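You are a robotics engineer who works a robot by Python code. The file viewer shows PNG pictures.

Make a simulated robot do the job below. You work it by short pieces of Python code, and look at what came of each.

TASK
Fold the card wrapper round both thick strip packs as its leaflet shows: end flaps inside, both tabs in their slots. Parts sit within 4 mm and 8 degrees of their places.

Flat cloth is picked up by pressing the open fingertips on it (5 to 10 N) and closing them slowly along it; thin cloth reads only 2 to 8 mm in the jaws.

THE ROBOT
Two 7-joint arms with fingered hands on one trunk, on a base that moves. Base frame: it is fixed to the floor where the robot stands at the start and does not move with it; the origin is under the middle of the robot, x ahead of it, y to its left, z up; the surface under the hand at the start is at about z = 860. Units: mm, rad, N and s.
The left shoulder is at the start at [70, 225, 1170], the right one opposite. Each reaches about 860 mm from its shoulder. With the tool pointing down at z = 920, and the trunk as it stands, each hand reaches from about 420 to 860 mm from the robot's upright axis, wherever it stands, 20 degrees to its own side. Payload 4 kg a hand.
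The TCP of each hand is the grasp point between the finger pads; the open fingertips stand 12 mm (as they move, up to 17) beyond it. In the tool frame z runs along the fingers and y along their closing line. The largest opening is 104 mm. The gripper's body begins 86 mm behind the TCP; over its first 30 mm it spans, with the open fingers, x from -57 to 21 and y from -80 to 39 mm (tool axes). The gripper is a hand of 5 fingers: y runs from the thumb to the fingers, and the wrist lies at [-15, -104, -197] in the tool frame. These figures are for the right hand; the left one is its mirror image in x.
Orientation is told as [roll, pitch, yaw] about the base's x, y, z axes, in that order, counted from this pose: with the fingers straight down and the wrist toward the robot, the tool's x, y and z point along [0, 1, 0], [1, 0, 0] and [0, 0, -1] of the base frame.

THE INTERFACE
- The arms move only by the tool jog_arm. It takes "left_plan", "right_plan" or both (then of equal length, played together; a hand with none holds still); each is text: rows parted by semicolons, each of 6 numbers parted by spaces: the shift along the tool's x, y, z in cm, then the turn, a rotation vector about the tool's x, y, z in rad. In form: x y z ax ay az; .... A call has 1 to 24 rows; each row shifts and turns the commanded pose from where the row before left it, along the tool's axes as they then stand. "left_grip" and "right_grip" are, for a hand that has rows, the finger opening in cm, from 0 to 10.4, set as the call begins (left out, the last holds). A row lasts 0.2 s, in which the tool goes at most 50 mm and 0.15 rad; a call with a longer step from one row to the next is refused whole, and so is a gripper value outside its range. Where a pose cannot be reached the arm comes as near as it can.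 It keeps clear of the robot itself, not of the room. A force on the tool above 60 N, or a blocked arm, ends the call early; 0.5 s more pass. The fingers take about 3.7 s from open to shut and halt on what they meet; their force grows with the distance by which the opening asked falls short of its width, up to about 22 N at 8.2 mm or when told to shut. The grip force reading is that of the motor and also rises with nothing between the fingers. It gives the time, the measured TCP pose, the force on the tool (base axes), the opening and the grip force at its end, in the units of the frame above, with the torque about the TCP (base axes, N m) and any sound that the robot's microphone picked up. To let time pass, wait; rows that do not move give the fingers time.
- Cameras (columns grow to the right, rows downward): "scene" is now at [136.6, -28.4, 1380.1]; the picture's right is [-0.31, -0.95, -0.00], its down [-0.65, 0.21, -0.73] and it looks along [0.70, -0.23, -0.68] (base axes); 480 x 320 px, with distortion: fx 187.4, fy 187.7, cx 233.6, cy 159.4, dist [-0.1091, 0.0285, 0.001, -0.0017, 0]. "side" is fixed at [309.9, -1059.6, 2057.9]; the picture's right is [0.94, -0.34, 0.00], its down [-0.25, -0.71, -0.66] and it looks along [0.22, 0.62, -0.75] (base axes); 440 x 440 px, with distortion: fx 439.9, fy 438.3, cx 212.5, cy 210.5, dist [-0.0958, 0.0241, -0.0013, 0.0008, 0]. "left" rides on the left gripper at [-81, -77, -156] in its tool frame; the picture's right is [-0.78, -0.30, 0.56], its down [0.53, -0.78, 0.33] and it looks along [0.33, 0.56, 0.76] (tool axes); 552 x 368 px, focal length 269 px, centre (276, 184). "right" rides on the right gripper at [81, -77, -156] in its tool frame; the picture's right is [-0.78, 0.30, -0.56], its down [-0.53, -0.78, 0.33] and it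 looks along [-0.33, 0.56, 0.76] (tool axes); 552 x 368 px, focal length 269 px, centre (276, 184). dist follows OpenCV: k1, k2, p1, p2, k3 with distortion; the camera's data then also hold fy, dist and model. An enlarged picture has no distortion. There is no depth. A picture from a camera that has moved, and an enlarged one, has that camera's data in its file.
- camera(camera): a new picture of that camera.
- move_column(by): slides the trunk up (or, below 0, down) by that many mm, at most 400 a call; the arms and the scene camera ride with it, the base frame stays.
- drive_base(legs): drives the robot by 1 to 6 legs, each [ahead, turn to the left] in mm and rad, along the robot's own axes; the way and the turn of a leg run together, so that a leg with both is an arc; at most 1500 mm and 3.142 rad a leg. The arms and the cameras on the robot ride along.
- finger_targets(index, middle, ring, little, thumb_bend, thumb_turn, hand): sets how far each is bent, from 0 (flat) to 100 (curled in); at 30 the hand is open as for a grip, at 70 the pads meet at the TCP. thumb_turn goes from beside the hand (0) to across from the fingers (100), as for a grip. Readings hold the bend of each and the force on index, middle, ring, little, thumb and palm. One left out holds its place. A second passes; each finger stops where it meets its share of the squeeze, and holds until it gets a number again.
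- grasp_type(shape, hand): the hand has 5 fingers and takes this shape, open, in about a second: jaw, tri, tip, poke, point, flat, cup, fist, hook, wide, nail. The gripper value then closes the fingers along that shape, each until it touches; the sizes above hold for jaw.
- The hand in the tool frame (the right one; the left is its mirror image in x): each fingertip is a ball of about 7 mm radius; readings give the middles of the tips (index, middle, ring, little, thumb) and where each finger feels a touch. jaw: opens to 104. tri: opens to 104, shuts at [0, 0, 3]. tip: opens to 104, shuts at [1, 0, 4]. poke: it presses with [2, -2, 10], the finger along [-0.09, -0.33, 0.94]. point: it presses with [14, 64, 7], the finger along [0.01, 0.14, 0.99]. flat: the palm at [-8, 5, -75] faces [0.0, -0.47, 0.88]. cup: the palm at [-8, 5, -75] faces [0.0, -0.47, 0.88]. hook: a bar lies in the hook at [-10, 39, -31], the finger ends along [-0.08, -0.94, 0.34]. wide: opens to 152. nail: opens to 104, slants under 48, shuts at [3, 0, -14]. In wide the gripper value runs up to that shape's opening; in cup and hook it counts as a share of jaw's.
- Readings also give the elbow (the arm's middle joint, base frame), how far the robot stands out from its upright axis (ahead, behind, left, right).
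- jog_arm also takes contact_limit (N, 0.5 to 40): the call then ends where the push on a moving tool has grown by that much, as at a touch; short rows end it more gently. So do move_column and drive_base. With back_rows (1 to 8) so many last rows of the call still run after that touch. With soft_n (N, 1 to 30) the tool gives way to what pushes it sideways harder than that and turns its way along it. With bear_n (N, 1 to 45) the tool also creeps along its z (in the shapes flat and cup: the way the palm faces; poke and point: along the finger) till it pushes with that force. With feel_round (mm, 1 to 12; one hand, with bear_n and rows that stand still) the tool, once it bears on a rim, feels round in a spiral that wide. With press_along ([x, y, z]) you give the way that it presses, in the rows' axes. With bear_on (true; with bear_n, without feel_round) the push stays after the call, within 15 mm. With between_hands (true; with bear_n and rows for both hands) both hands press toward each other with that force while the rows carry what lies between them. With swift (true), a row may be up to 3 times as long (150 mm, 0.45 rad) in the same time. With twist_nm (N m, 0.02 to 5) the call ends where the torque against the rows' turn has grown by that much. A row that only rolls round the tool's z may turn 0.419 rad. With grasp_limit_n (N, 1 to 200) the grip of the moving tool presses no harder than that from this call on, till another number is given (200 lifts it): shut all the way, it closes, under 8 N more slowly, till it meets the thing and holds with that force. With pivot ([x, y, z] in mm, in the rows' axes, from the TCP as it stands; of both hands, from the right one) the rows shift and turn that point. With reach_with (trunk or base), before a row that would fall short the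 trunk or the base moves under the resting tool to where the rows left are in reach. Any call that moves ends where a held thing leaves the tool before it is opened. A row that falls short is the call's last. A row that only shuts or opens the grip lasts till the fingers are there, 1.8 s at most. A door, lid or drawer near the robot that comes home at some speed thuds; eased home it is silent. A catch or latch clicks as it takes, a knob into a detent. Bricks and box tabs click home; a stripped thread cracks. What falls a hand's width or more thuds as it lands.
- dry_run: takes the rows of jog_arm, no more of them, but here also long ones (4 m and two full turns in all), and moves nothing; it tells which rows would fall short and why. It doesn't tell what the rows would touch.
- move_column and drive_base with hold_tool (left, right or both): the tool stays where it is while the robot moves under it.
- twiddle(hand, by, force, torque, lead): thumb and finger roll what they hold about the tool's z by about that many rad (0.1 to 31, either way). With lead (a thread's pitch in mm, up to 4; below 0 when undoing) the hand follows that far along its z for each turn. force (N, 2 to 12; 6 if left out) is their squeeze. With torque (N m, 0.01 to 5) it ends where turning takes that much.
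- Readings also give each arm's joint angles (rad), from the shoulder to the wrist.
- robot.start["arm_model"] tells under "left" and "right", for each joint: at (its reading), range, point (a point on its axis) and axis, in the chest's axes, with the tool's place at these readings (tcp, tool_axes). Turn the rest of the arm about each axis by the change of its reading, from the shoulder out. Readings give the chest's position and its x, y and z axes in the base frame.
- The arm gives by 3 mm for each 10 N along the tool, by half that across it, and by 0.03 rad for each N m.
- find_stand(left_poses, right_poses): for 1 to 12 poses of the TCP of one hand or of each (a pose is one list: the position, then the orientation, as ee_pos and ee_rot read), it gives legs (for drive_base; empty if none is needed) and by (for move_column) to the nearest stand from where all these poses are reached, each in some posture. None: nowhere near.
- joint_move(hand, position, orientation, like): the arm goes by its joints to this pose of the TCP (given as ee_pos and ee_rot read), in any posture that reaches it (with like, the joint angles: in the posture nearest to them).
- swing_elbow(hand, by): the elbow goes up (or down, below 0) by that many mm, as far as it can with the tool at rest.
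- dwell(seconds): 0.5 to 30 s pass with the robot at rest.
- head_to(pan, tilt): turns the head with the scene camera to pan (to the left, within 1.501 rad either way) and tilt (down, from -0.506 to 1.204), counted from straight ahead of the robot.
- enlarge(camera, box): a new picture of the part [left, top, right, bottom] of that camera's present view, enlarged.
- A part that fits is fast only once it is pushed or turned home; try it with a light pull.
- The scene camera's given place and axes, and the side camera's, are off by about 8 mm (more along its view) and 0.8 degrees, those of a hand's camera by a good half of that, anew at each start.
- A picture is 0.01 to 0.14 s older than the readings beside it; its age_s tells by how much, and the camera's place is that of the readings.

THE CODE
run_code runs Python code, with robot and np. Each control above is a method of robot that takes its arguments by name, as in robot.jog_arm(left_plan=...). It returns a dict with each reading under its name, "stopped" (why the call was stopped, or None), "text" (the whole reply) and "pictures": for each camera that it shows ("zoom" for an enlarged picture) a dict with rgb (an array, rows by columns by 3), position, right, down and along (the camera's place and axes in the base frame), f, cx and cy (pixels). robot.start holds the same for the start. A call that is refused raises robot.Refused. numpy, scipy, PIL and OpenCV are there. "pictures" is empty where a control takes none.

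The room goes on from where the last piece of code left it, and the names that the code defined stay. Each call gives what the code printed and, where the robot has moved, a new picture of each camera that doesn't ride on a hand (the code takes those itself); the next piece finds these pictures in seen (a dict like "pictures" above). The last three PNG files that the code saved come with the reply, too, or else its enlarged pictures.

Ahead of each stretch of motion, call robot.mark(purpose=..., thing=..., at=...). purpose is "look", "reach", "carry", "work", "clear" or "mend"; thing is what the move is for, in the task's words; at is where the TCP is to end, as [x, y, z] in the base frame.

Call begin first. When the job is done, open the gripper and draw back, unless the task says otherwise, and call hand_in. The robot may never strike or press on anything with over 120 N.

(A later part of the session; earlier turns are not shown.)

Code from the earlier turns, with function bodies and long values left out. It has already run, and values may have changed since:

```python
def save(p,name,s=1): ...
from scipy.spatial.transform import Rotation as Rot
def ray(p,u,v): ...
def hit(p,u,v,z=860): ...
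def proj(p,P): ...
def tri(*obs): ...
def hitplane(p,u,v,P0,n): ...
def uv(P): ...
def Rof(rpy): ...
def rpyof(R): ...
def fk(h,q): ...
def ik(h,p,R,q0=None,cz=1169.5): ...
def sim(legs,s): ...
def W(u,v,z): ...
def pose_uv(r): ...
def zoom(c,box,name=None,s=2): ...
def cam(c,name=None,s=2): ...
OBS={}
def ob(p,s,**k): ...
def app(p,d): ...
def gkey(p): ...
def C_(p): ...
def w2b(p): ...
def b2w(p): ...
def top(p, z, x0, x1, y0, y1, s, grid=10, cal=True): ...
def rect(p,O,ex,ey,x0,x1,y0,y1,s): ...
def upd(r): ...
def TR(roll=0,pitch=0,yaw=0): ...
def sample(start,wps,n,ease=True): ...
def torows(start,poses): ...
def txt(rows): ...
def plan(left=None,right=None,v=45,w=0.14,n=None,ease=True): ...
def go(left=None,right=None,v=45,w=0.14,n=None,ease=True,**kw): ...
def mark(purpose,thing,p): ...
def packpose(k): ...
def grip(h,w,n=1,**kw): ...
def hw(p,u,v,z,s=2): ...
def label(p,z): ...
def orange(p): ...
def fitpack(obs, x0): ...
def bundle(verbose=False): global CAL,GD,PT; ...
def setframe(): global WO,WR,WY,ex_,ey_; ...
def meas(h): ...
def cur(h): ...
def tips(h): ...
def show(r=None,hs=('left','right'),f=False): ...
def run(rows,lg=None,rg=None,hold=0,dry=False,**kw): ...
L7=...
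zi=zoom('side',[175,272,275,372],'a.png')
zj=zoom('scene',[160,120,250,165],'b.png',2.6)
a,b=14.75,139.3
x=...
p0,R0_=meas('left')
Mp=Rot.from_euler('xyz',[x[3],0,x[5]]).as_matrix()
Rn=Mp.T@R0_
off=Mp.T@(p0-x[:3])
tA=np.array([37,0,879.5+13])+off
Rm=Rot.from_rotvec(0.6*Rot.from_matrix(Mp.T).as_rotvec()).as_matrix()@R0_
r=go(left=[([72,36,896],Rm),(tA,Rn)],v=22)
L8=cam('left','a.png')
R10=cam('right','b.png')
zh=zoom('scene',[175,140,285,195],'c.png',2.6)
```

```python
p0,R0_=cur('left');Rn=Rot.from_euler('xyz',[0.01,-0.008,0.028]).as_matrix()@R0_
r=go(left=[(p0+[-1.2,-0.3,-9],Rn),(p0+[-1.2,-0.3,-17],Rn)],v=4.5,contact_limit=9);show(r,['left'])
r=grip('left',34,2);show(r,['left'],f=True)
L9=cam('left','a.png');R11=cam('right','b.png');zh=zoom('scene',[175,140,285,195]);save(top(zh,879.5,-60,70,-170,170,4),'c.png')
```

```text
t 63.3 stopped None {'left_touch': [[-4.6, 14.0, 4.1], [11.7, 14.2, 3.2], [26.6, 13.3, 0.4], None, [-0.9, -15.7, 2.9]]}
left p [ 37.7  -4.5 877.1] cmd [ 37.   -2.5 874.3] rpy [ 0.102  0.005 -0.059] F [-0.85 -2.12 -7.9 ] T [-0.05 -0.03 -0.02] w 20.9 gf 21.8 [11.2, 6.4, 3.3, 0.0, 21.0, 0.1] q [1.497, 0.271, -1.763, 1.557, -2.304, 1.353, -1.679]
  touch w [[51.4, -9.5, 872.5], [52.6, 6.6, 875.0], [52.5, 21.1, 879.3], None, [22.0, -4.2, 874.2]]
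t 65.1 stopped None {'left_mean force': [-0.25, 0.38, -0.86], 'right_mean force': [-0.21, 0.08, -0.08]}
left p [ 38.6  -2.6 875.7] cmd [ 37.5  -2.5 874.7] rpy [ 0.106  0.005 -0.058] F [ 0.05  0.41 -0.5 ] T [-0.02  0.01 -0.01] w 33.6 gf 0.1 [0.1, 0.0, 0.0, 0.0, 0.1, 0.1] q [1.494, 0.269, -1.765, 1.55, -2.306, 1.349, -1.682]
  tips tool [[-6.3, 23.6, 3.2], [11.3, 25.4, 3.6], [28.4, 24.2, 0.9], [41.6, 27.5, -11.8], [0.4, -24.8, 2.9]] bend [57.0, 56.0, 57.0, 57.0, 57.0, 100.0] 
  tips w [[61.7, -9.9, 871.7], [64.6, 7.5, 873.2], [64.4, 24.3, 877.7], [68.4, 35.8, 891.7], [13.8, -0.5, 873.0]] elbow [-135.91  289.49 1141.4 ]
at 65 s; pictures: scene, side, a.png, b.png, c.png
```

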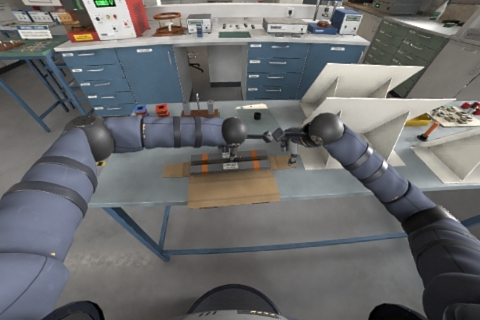

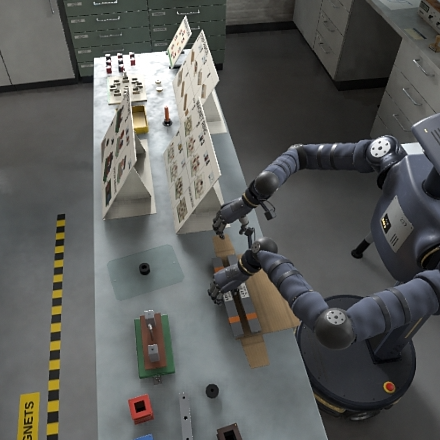

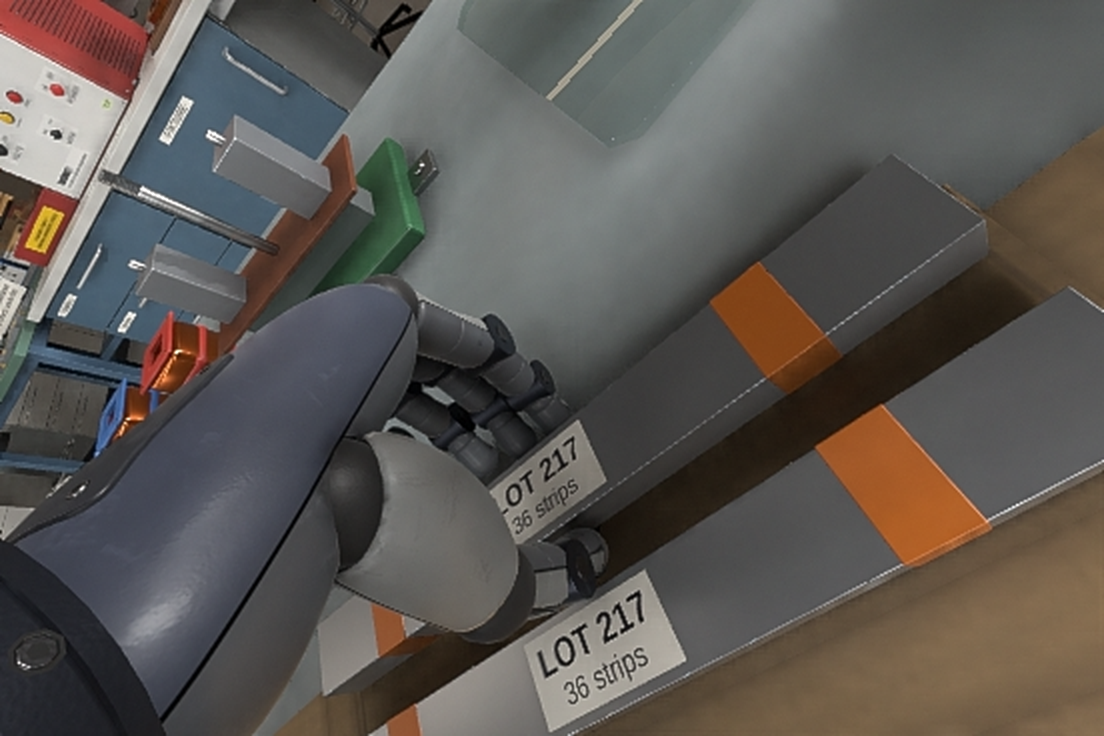

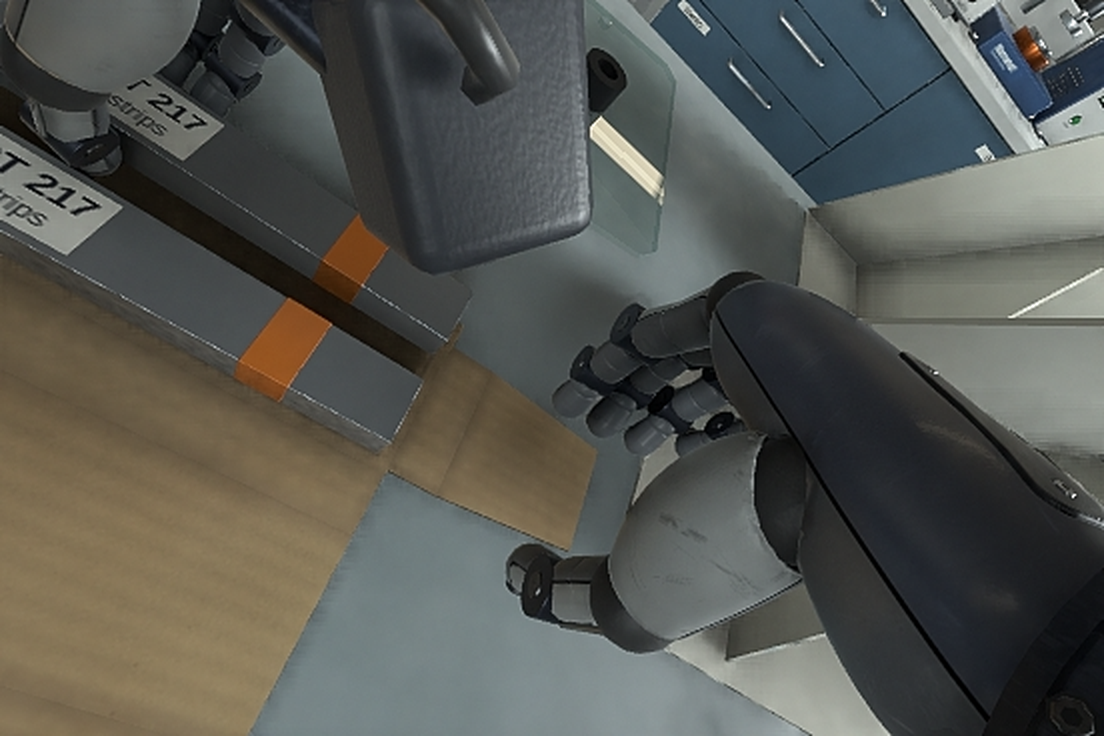

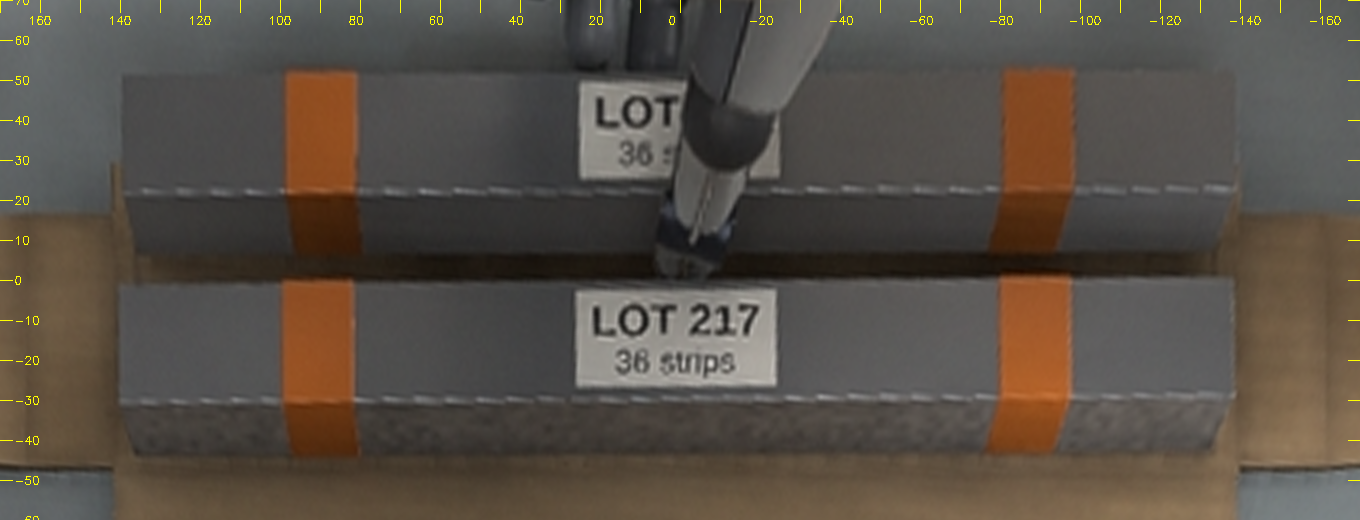

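```python
def at(P,pt,R): return (np.array(P,float)-R@np.array(pt,float),R)
ft=[2.5,24.5,3.6]
wp=[at([62,-0.8,872],ft,TR(0.05,0.2,-0.03)),at([61,0.3,871.5],ft,TR(0,0.4,0))]
wp2=[at([36.5,0.3,871.5],ft,TR(0,0.4,0))]
rows=np.r_[torows(cur('left'),sample(cur('left'),wp,5)),torows(wp[-1],sample(wp[-1],wp2,7))]
run({'left':rows},dry=True)
mark('work','second thick strip pack: slide it against the first',wp2[0][0])
r=run({'left':rows});show(r,['left'],f=True)
L9=cam('left','a.png');R11=cam('right','b.png');zh=zoom('scene',[175,140,285,195]);save(top(zh,879.5,-60,70,-170,170,4),'c.png')
```

```text
every row is in reach
left fingertips at the last pose, as now bent (base frame): [[599.0, -431.0, 871.0], [596.0, -447.0, 871.0], [592.0, -464.0, 875.0], [584.0, -477.0, 885.0], [643.0, -442.0, 891.0]]
t 67.8 stopped None {'left_touch': [[-5.7, 18.9, 6.0], [10.7, 19.7, 6.4], None, None, None]}
left p [ 18.9  -1.7 884.1] cmd [ 15.3  -2.2 884.4] rpy [ 0.003  0.396 -0.001] F [4.16 0.61 0.4 ] T [ 0.02 -0.08  0.06] w 33.4 gf 0.1 [2.5, 1.4, 0.0, 0.1, 0.1, 0.0] q [1.473, 0.267, -1.62, 1.347, -1.885, 1.389, -1.916]
  tips tool [[-6.3, 23.6, 3.2], [11.3, 24.0, 3.8], [28.4, 24.2, 0.9], [41.6, 27.5, -11.8], [0.4, -24.8, 2.9]] bend [57.0, 57.0, 56.0, 57.0, 57.0, 100.0] 
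  tips w [[39.4, -8.0, 872.0], [39.6, 9.6, 871.4], [40.9, 26.7, 874.0], [48.9, 39.8, 884.5], [-5.1, -1.3, 891.0]] elbow [-134.18  291.82 1137.5 ]
  touch w [[34.0, -7.4, 871.3], [34.6, 9.0, 870.6], None, None, None]
at 68 s; pictures: scene, side, a.png, b.png, c.png
```

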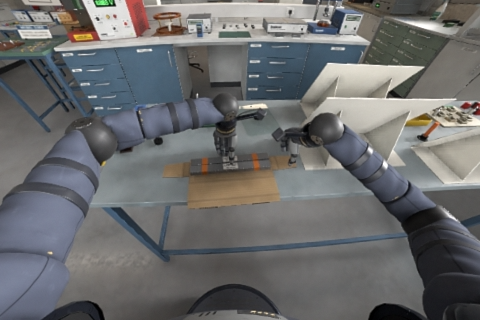

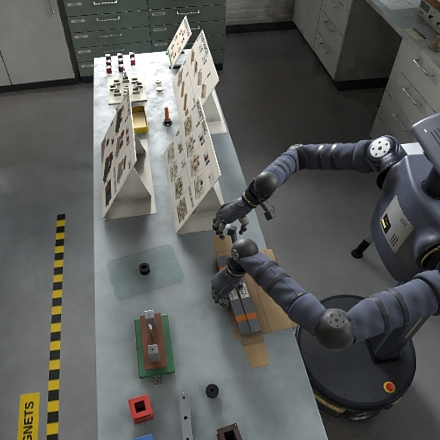

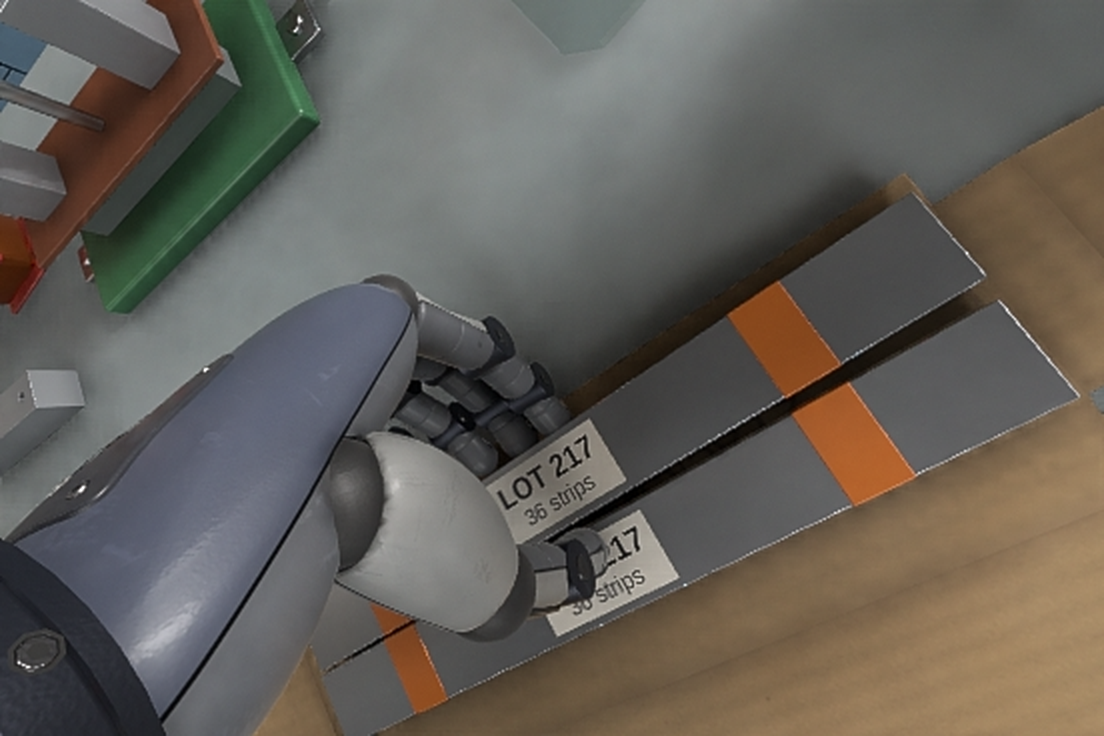

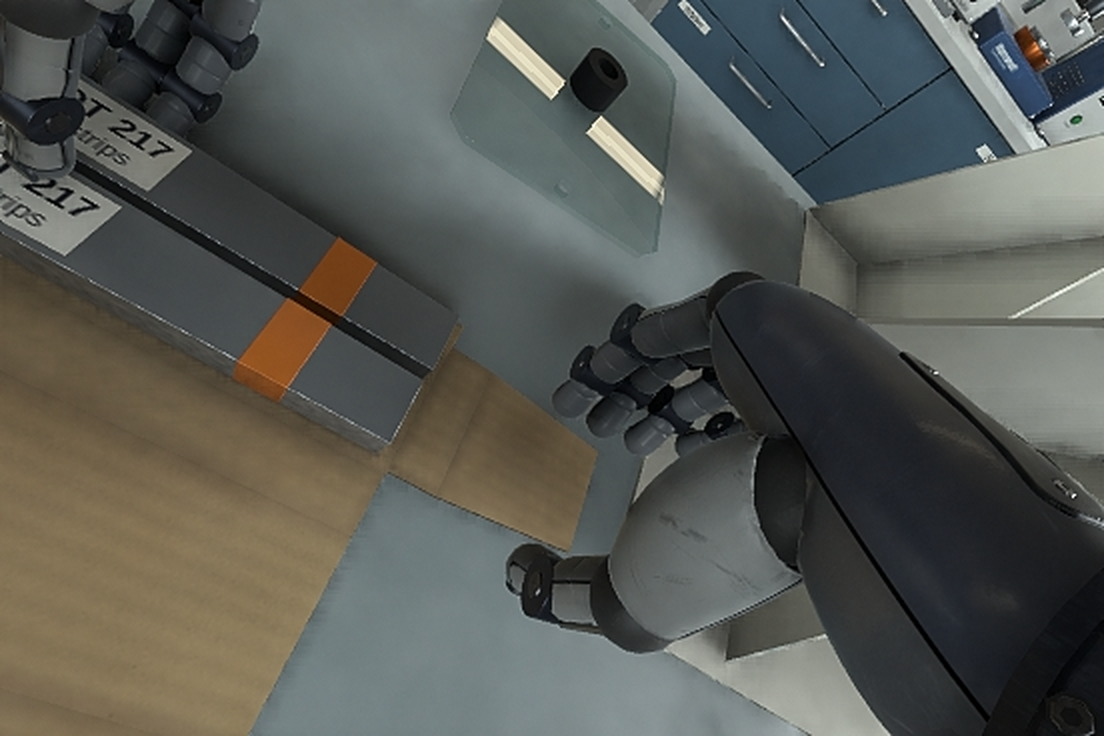

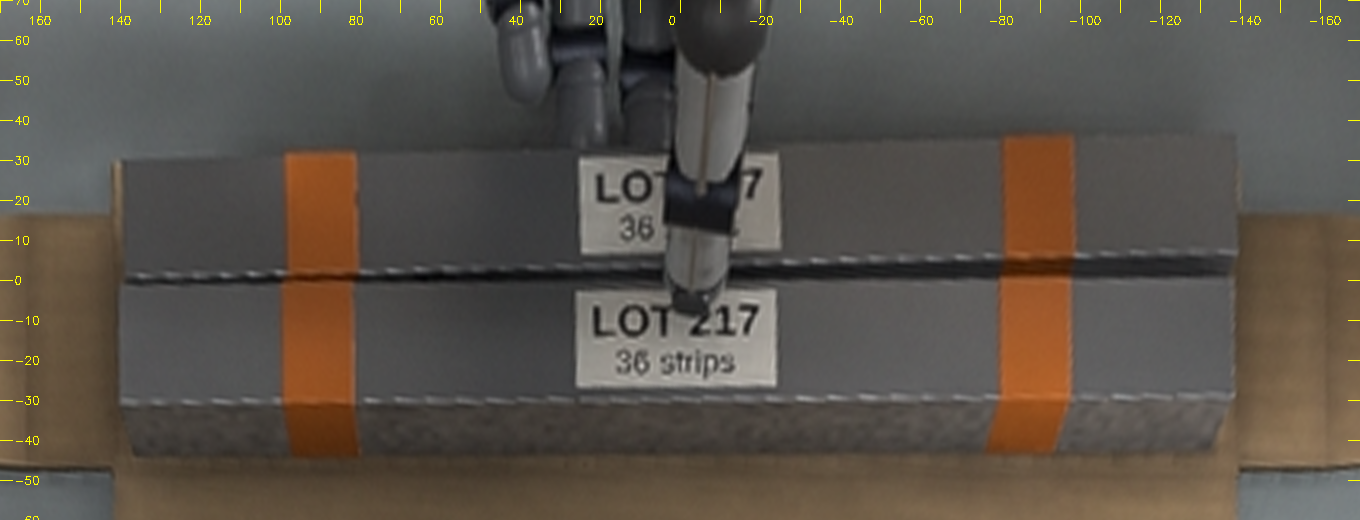

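```python
r=go(left=[at([32.2,0.3,871.5],ft,TR(0,0.4,-0.025))],n=3);show(r,['left'],f=True)
L9=cam('left','a.png');zh=zoom('scene',[175,140,285,195]);save(top(zh,879.5,-60,70,-170,170,4),'c.png')
```

```text
t 68.9 stopped None {'left_touch': [[-5.9, 20.1, 5.7], [11.5, 18.6, 6.1], None, None, None]}
left p [ 14.5  -1.3 884.8] cmd [ 11.   -1.7 884.4] rpy [ 0.005  0.401 -0.021] F [ 4.   -1.42 -0.9 ] T [-0.03 -0.03  0.02] w 34.0 gf 0.1 [2.3, 1.7, 0.0, 0.1, 0.1, 0.1] q [1.475, 0.276, -1.62, 1.363, -1.878, 1.393, -1.932]
  tips tool [[-5.5, 24.9, 4.2], [11.3, 24.0, 3.8], [28.4, 24.2, 0.9], [41.6, 27.5, -11.8], [0.4, -24.8, 2.9]] bend [57.0, 57.0, 56.0, 57.0, 57.0, 100.0] 
  tips w [[35.7, -7.3, 871.2], [35.4, 9.6, 872.0], [37.1, 26.6, 874.7], [45.4, 39.6, 885.1], [-9.4, -0.4, 891.8]] elbow [-133.84  293.17 1138.  ]
  touch w [[30.7, -7.5, 871.7], [29.5, 9.9, 872.0], None, None, None]
at 69 s; pictures: scene, side, a.png, c.png
```

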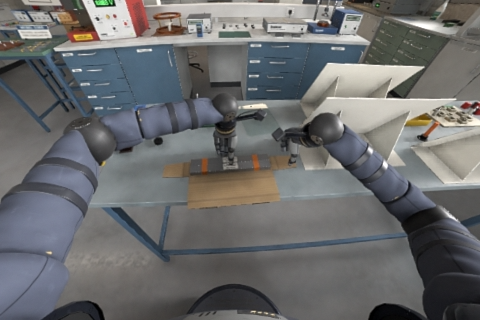

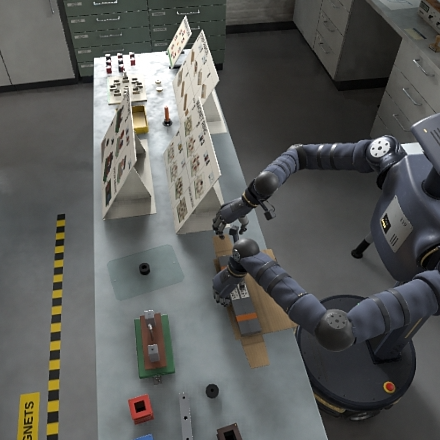

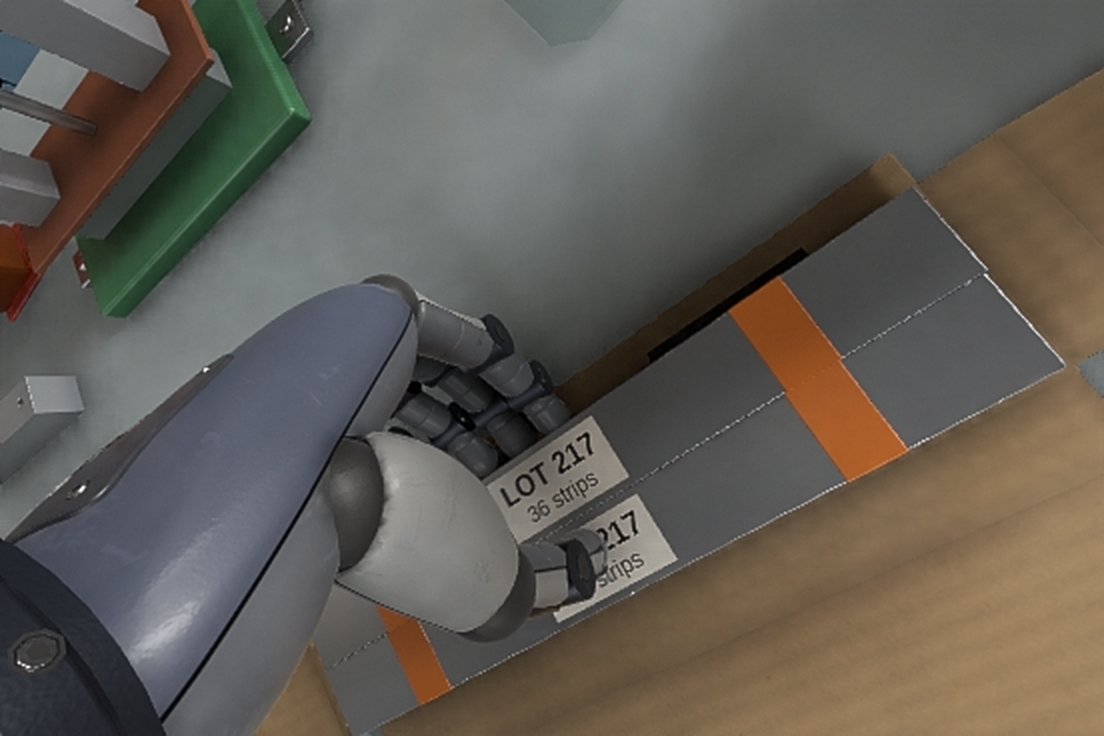

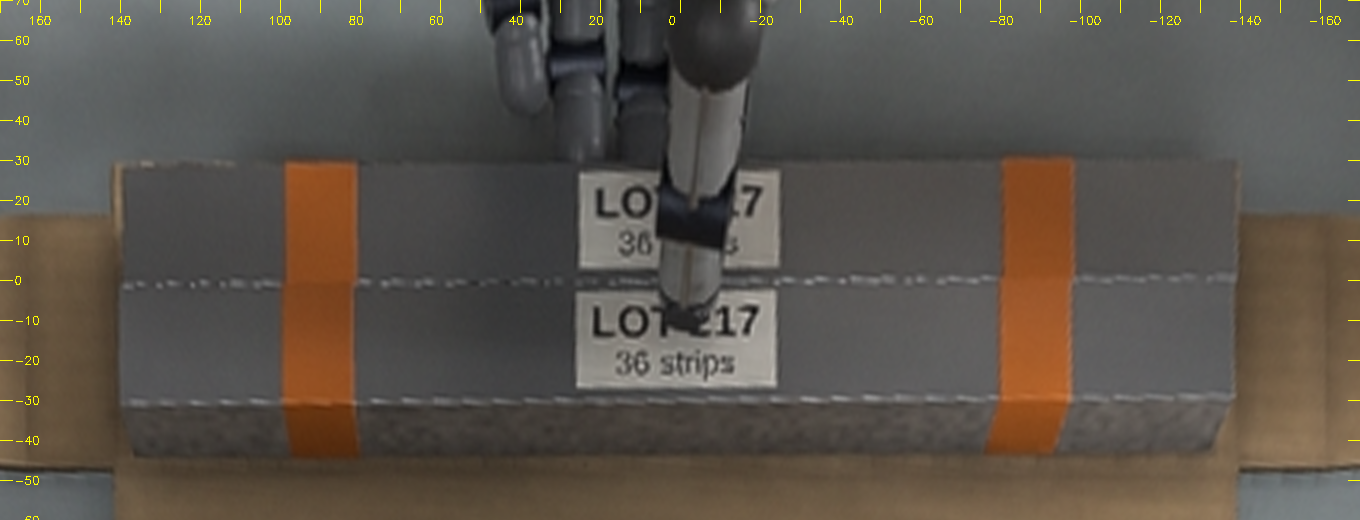

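```python
mark('reach','left end flap of the wrapper',[0,222,912])
r=go(left=[at([42,6,893],ft,TR(0,0.36,0)),([12,90,918],TR(0,0.2,0)),([0,222,912],TR())],v=42);show(r,['left'])
mark('reach','right end flap of the wrapper',[0,-228,885])
r=upd(robot.grasp_type(shape='nail',hand='right'));show(r,['right'],f=True)
r=go(right=[([0,-228,890],TR())],rg=58,v=16,hold=2);show(r,['right'],f=True)
R12=cam('right');zn=zoom('right',[200,130,440,340],'a.png');zo=zoom('scene',[255,120,335,185],'b.png',2.4);zp=zoom('side',[190,190,265,265],'c.png')
```

```text
t 71.2 stopped None {}
left p [  2.5 223.5 910.6] cmd [  0.7 222.4 911.6] rpy [-0.001  0.001  0.003] F [0.24 0.53 0.  ] T [0.02 0.   0.  ] w 32.1 gf 0.0 [0.0, 0.0, 0.0, 0.0, 0.0, 0.1] q [1.503, 1.021, -1.691, 2.051, -2.313, 1.208, -1.829]
t 72.1 stopped None {}
right p [ -26.1 -188.4  925.5] cmd [ -25.9 -188.6  925.4] rpy [ 0.001 -0.002 -0.   ] F [-0.35 -0.45  0.8 ] T [0.01 0.   0.01] w 104.2 gf 0.1 [0.1, 0.0, 0.1, 0.0, 0.0, 0.1] q [0.841, 0.703, -0.796, 1.988, 0.667, -1.536, 0.778]
  tips tool [[0.3, 58.1, 2.5], [-9.6, -3.0, -45.4], [-25.7, -8.2, -50.1], [-37.2, -9.2, -56.9], [-0.7, -59.7, 2.0]] bend [30.0, 91.0, 92.0, 93.0, 30.0, 97.0] 
  tips w [[32.0, -188.1, 923.1], [-29.1, -198.0, 970.9], [-34.4, -214.1, 975.6], [-35.4, -225.6, 982.3], [-85.8, -189.1, 923.4]] elbow [-332.88 -409.28 1007.7 ]
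t 73.6 stopped None {'left_mean force': [-0.33, 0.28, -0.32], 'right_mean force': [0.12, 0.09, 0.08]}
right p [   0.3 -229.7  887.1] cmd [   0.1 -228.5  889.1] rpy [ 0.001 -0.002 -0.   ] F [-0.83 -0.61 -0.4 ] T [0.04 0.   0.02] w 57.9 gf 0.1 [0.0, 0.0, 0.1, 0.0, 0.0, 0.0] q [0.787, 0.744, -0.784, 1.84, 0.672, -1.361, 0.668]
  tips tool [[0.4, 35.4, -6.8], [-8.6, -2.4, -47.5], [-25.5, -7.0, -54.9], [-36.3, -8.9, -61.9], [0.6, -36.6, -6.9]] bend [52.0, 93.0, 95.0, 96.0, 38.0, 100.0] 
  tips w [[35.7, -229.3, 894.0], [-2.2, -238.3, 934.6], [-6.8, -255.2, 942.0], [-8.7, -266.0, 948.9], [-36.3, -229.1, 893.9]] elbow [-345.96 -420.96  999.7 ]
at 74 s; pictures: scene, side, a.png, b.png, c.png
```

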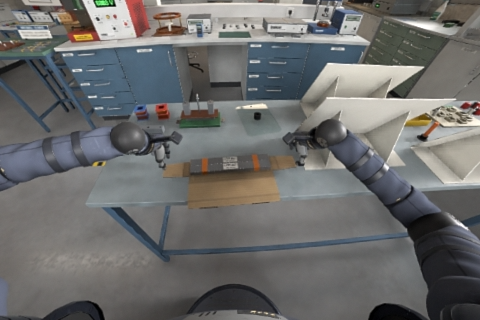

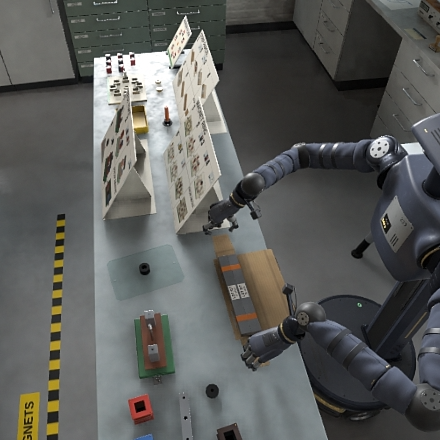

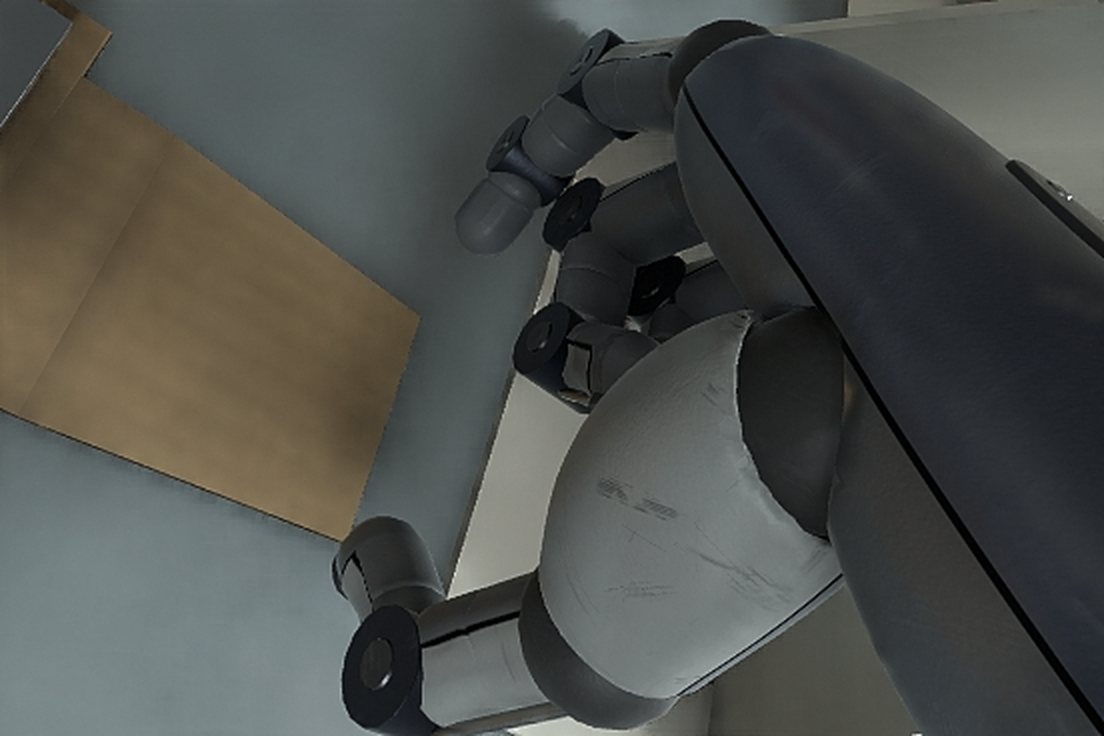

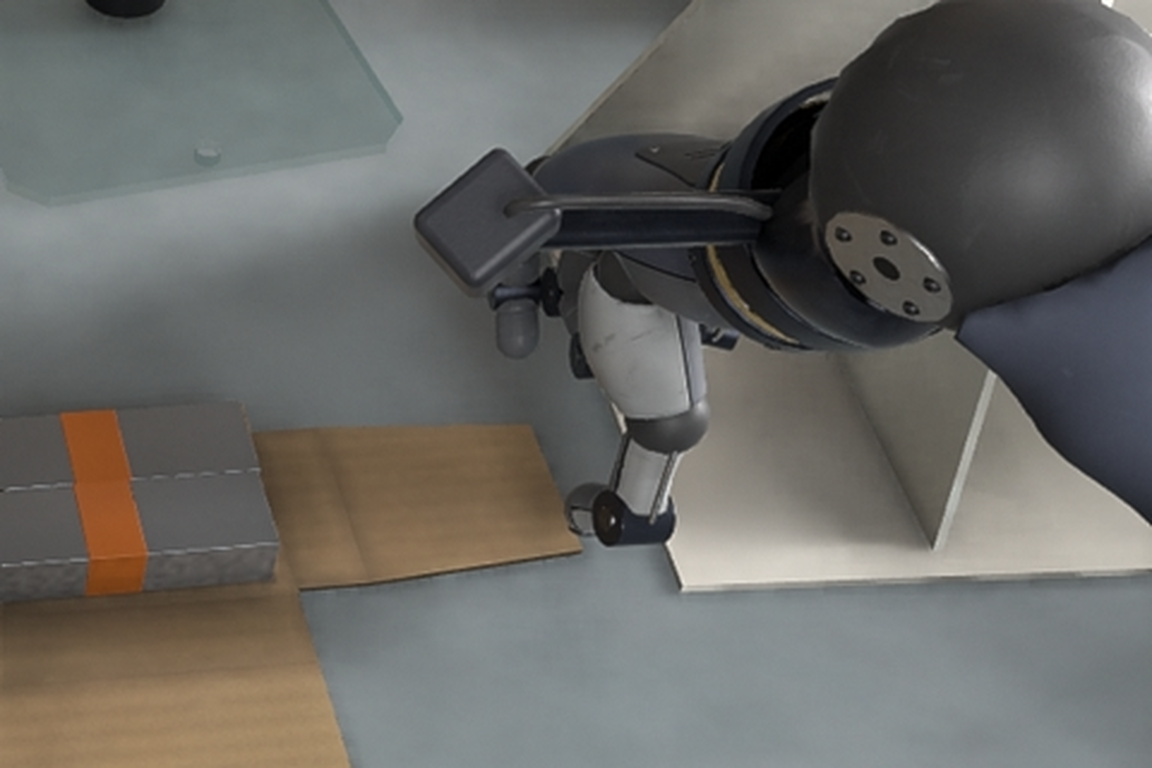

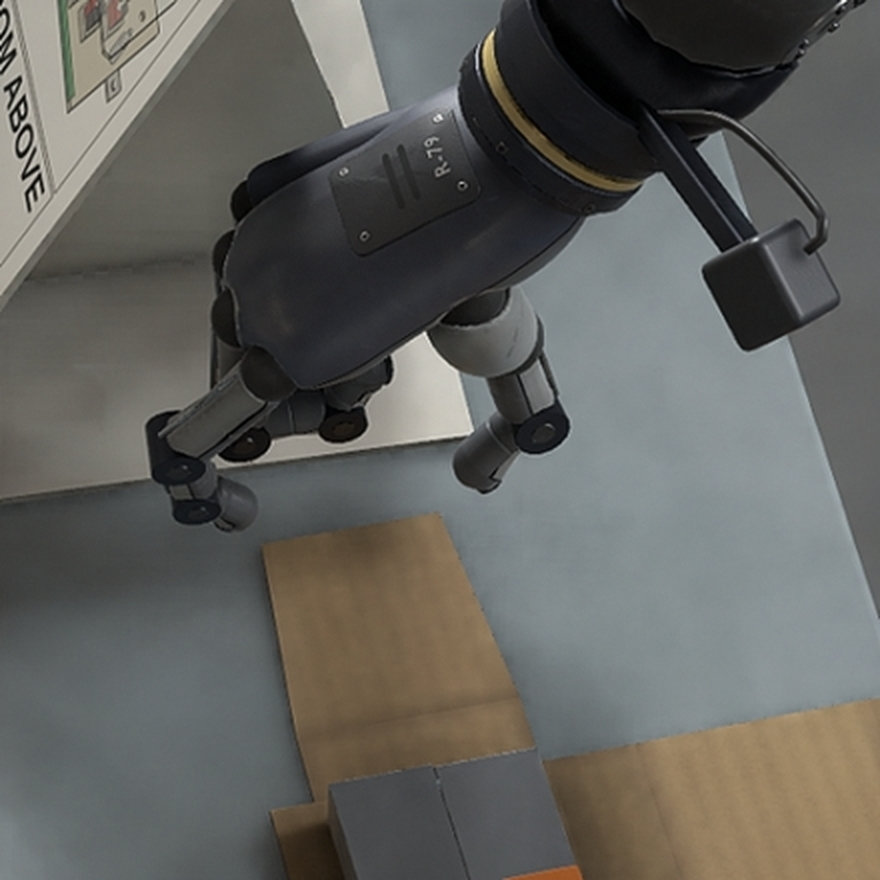

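```python
def bright(p,name,s=2,g=0.6):
    im=(255*(p['rgb']/255.)**g).astype(np.uint8);save(im,name,s)
zq=zoom('side',[200,218,242,244]);bright(zq,'a.png',2.4,0.7)
zr=zoom('right',[260,270,320,340]);bright(zr,'b.png',2,0.6)
zs=zoom('right',[290,150,350,260]);bright(zs,'c.png',2,0.5)
for P in tips('right')[[0,4]]: print(proj(C_(zq),w2b(P))*2.4,proj(C_(zr),w2b(P))*2,proj(C_(zs),w2b(P))*2)
```

```text
[[261.78 584.83]] [[ 665.54 -780.74]] [[423.53 305.96]]
[[783.37 491.99]] [[347.61 250.51]] [[221.21 962.22]]
at 74 s; pictures: a.png, b.png, c.png
```

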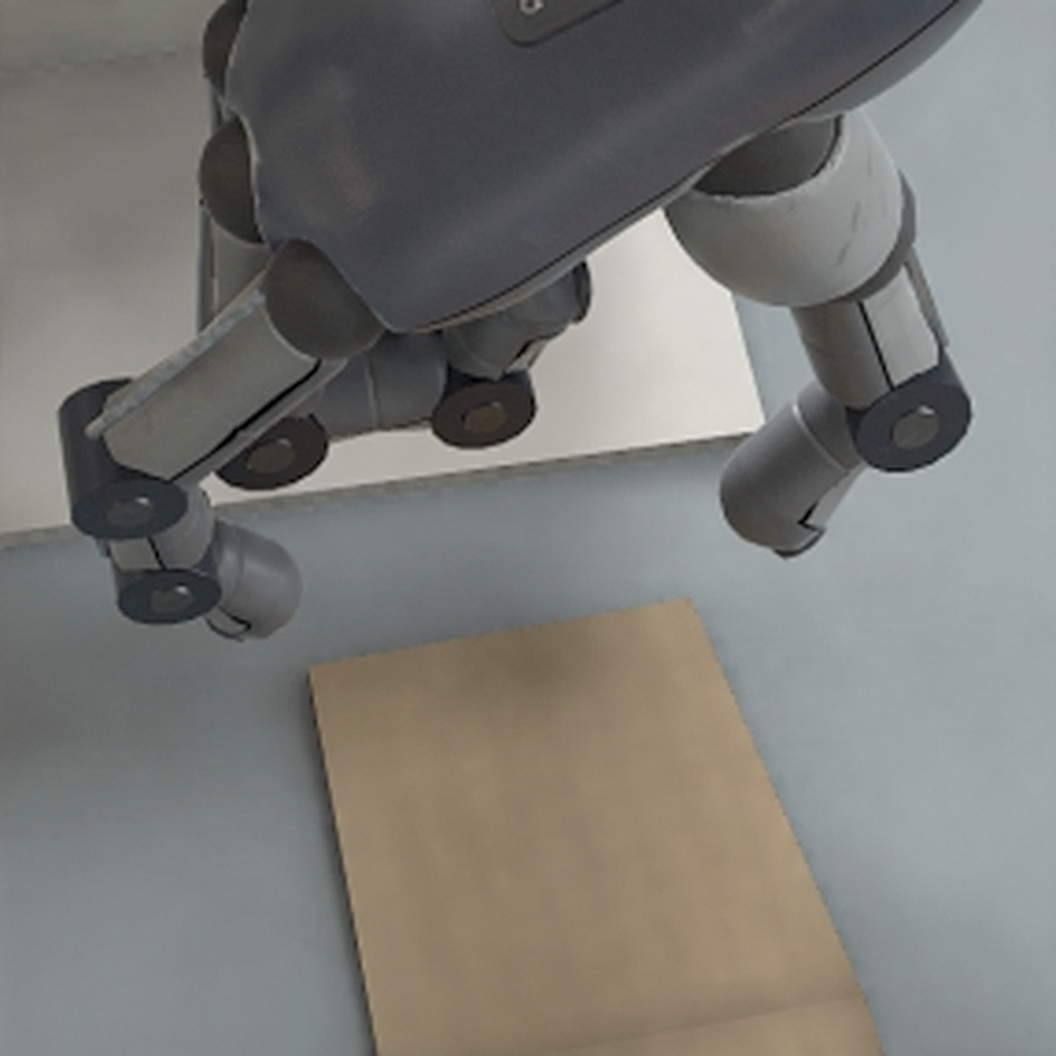

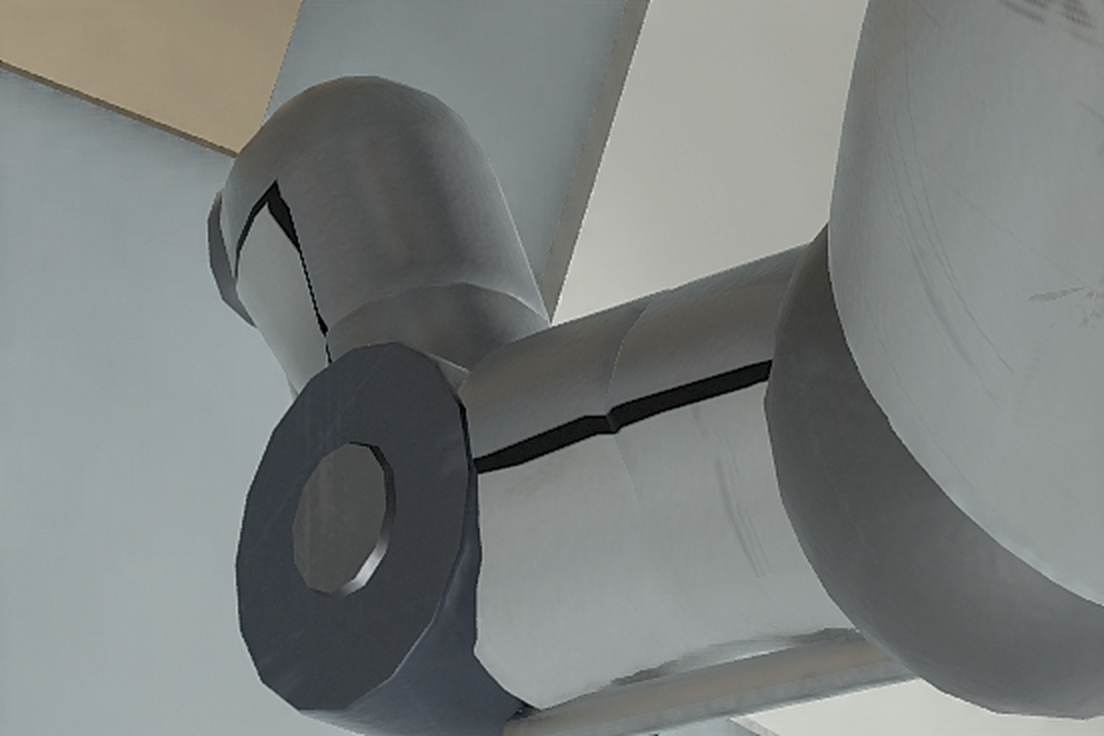

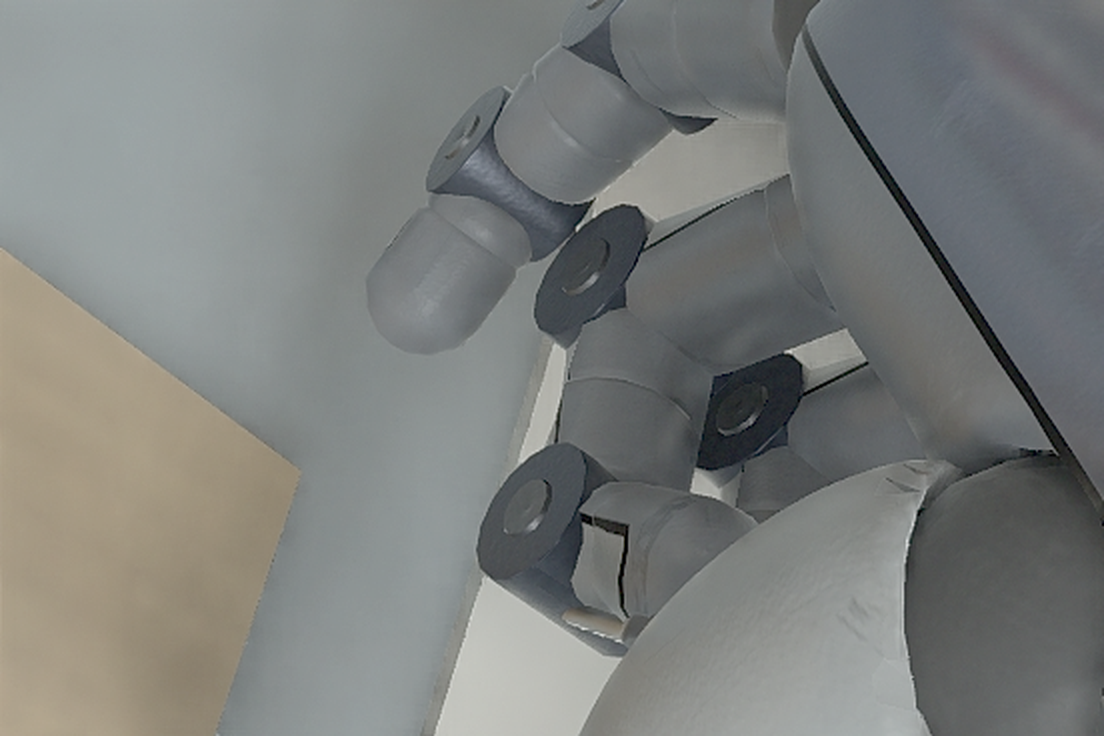

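```python
mark('reach','right end flap of the wrapper',[0,-230,858])
r=go(right=[([0.2,-229.5,865],TR())],v=12,rg=54);show(r,['right'],f=True)
r=run({'right':np.zeros((5,6))},bear_n=3);show(r,['right'],f=True);print(r['text'][-400:])
zn=zoom('right',[220,150,400,320]);bright(zn,'a.png');zq=zoom('side',[198,215,248,265]);bright(zq,'b.png',2,0.7)
```

```text
t 74.7 stopped None {}
right p [   0.4 -230.8  861.8] cmd [   0.3 -229.9  864. ] rpy [ 0.001 -0.002 -0.   ] F [ 0.13 -1.09  0.2 ] T [0.   0.   0.02] w 54.8 gf 0.1 [0.0, 0.0, 0.0, 0.0, 0.0, 0.0] q [0.744, 0.742, -0.796, 1.819, 0.639, -1.307, 0.668]
  tips tool [[0.8, 29.4, -7.9], [-9.2, -3.6, -49.0], [-25.1, -7.8, -57.0], [-35.9, -7.5, -63.7], [0.1, -29.3, -9.6]] bend [60.0, 94.0, 96.0, 98.0, 38.0, 100.0] 
  tips w [[29.8, -230.0, 869.8], [-3.3, -240.0, 910.8], [-7.5, -255.9, 918.8], [-7.2, -266.7, 925.4], [-28.9, -230.7, 871.3]] elbow [-355.63 -420.94  995.5 ]
t 75.9 stopped None {'left_mean force': [-0.1, 0.17, 0.04], 'right_mean force': [0.35, -0.18, 0.29], 'right_touch': [[4.0, 32.2, -1.4], None, None, None, [-2.5, -32.1, -0.8]]}
right p [   1.  -230.8  858.3] cmd [   1.  -230.8  858.3] rpy [ 0.001 -0.003 -0.   ] F [ 0.14 -0.29  2.  ] T [-0.02 -0.    0.02] w 53.5 gf 0.1 [1.1, 0.0, 0.1, 0.1, 1.1, 0.0] q [0.737, 0.742, -0.798, 1.815, 0.63, -1.297, 0.67]
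  tips tool [[-0.7, 34.5, -10.1], [-9.3, -4.0, -46.6], [-24.6, -7.5, -56.1], [-37.9, -8.5, -62.1], [-0.1, -34.8, -11.3]] bend [55.0, 93.0, 95.0, 96.0, 38.0, 100.0] 
  tips w [[35.5, -231.5, 868.5], [-3.1, -240.1, 904.9], [-6.6, -255.4, 914.4], [-7.7, -268.7, 920.3], [-33.8, -230.9, 869.5]] elbow [-355.54 -420.83  992.  ]
  touch w [[33.2, -226.8, 859.8], None, None, None, [-31.1, -233.3, 859.0]]
0.67]
right_elbow: [1039.2, -68.5, 992.0]
right joints allow a turn about the tool's z of: [2.443, -3.316]
trunk travel left (down, up): [-665.0, 275.0]
robot x, y, heading: [1181.1, -555.1, 2.909]
stands out: [649.0, 270.0, 565.0, 518.0]
chest position: [1182.3, -553.1, 1170.2]
chest axes: [[-0.9735, 0.2287, 0.0001], [-0.2287, -0.9735, -0.0001], [0.0001, -0.0002, 1.0]]
head pan, tilt: [0.0, 0.85]
at 76 s; pictures: scene, side, a.png, b.png
```

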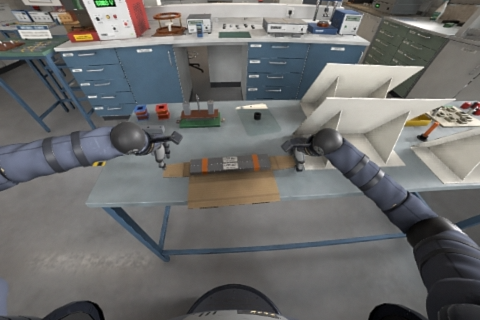

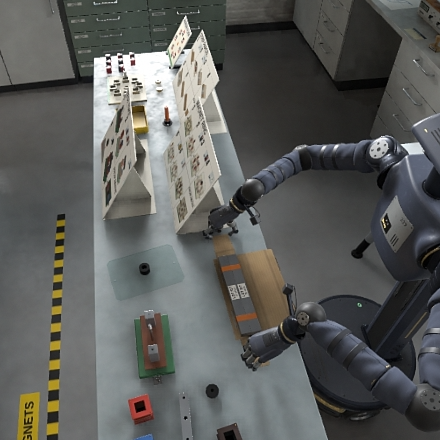

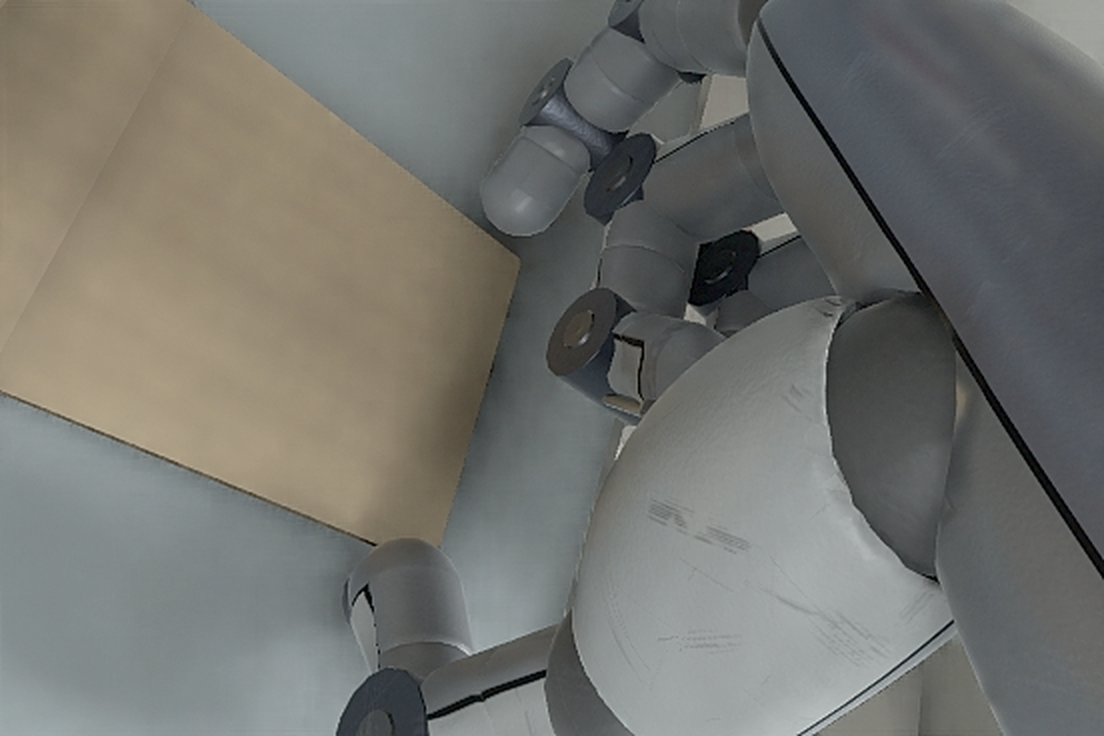

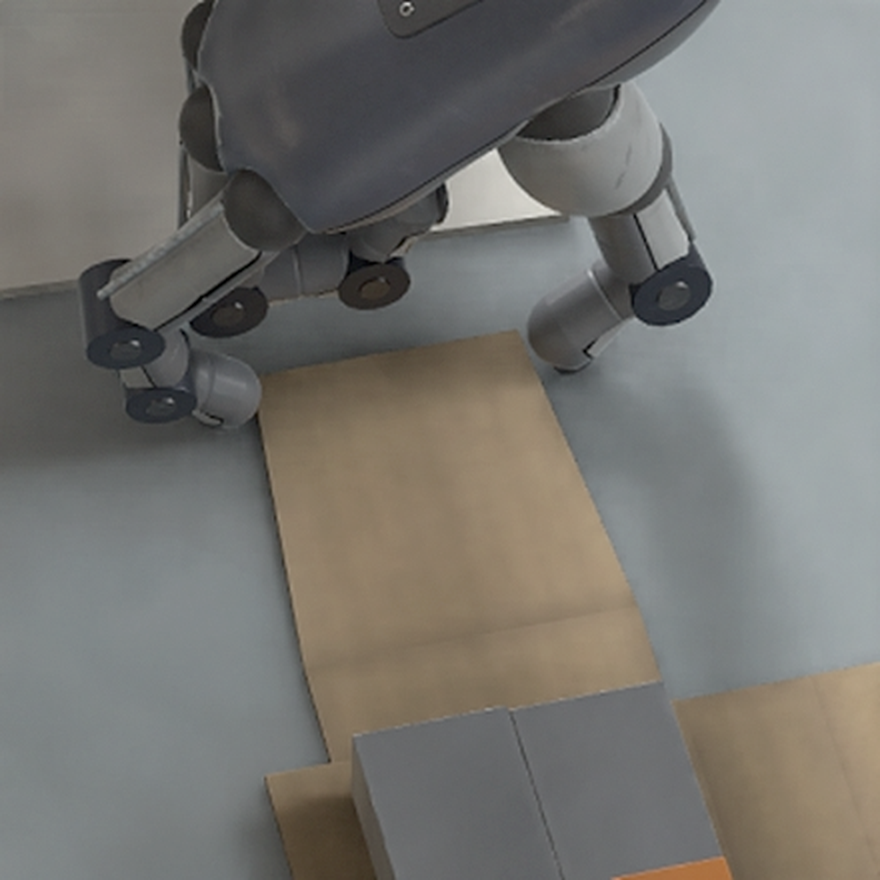

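```python
r=run({'right':np.array([[0,-0.05,0.33,0,0,0]])},rg=30,grasp_limit_n=4,hold=7);show(r,['right'],f=True)
zn=zoom('right',[220,150,400,320]);bright(zn,'a.png');zq=zoom('side',[198,215,248,265]);bright(zq,'b.png',2,0.7);zo=zoom('scene',[265,140,320,180],'c.png',2.4)
```

```text
t 77.6 stopped None {'left_mean force': [0.15, 0.1, 0.22], 'right_mean force': [0.24, -0.51, 4.24], 'right_touch': [[-1.4, 26.9, -5.8], None, None, None, [0.8, -27.8, -4.6]]}
right p [  -0.8 -228.8  855.6] cmd [   0.5 -230.8  855. ] rpy [ 0.001 -0.002 -0.   ] F [0.33 1.45 3.3 ] T [-0.02  0.05  0.01] w 50.5 gf 4.0 [3.1, 0.0, 0.0, 0.0, 4.3, 0.0] q [0.731, 0.74, -0.799, 1.81, 0.63, -1.29, 0.668]
  tips tool [[1.3, 30.8, -12.2], [-9.1, -2.8, -53.8], [-25.5, -5.7, -61.8], [-36.0, -6.0, -67.3], [0.6, -32.2, -12.6]] bend [59.0, 98.0, 99.0, 100.0, 38.0, 100.0] 
  tips w [[29.9, -227.5, 867.9], [-3.7, -238.0, 909.4], [-6.7, -254.4, 917.4], [-7.0, -264.9, 922.9], [-33.1, -228.2, 868.1]] elbow [-353.08 -418.72  990.4 ]
  touch w [[26.1, -230.2, 861.5], None, None, None, [-28.6, -228.0, 860.1]]
at 78 s; pictures: scene, side, a.png, b.png, c.png
```

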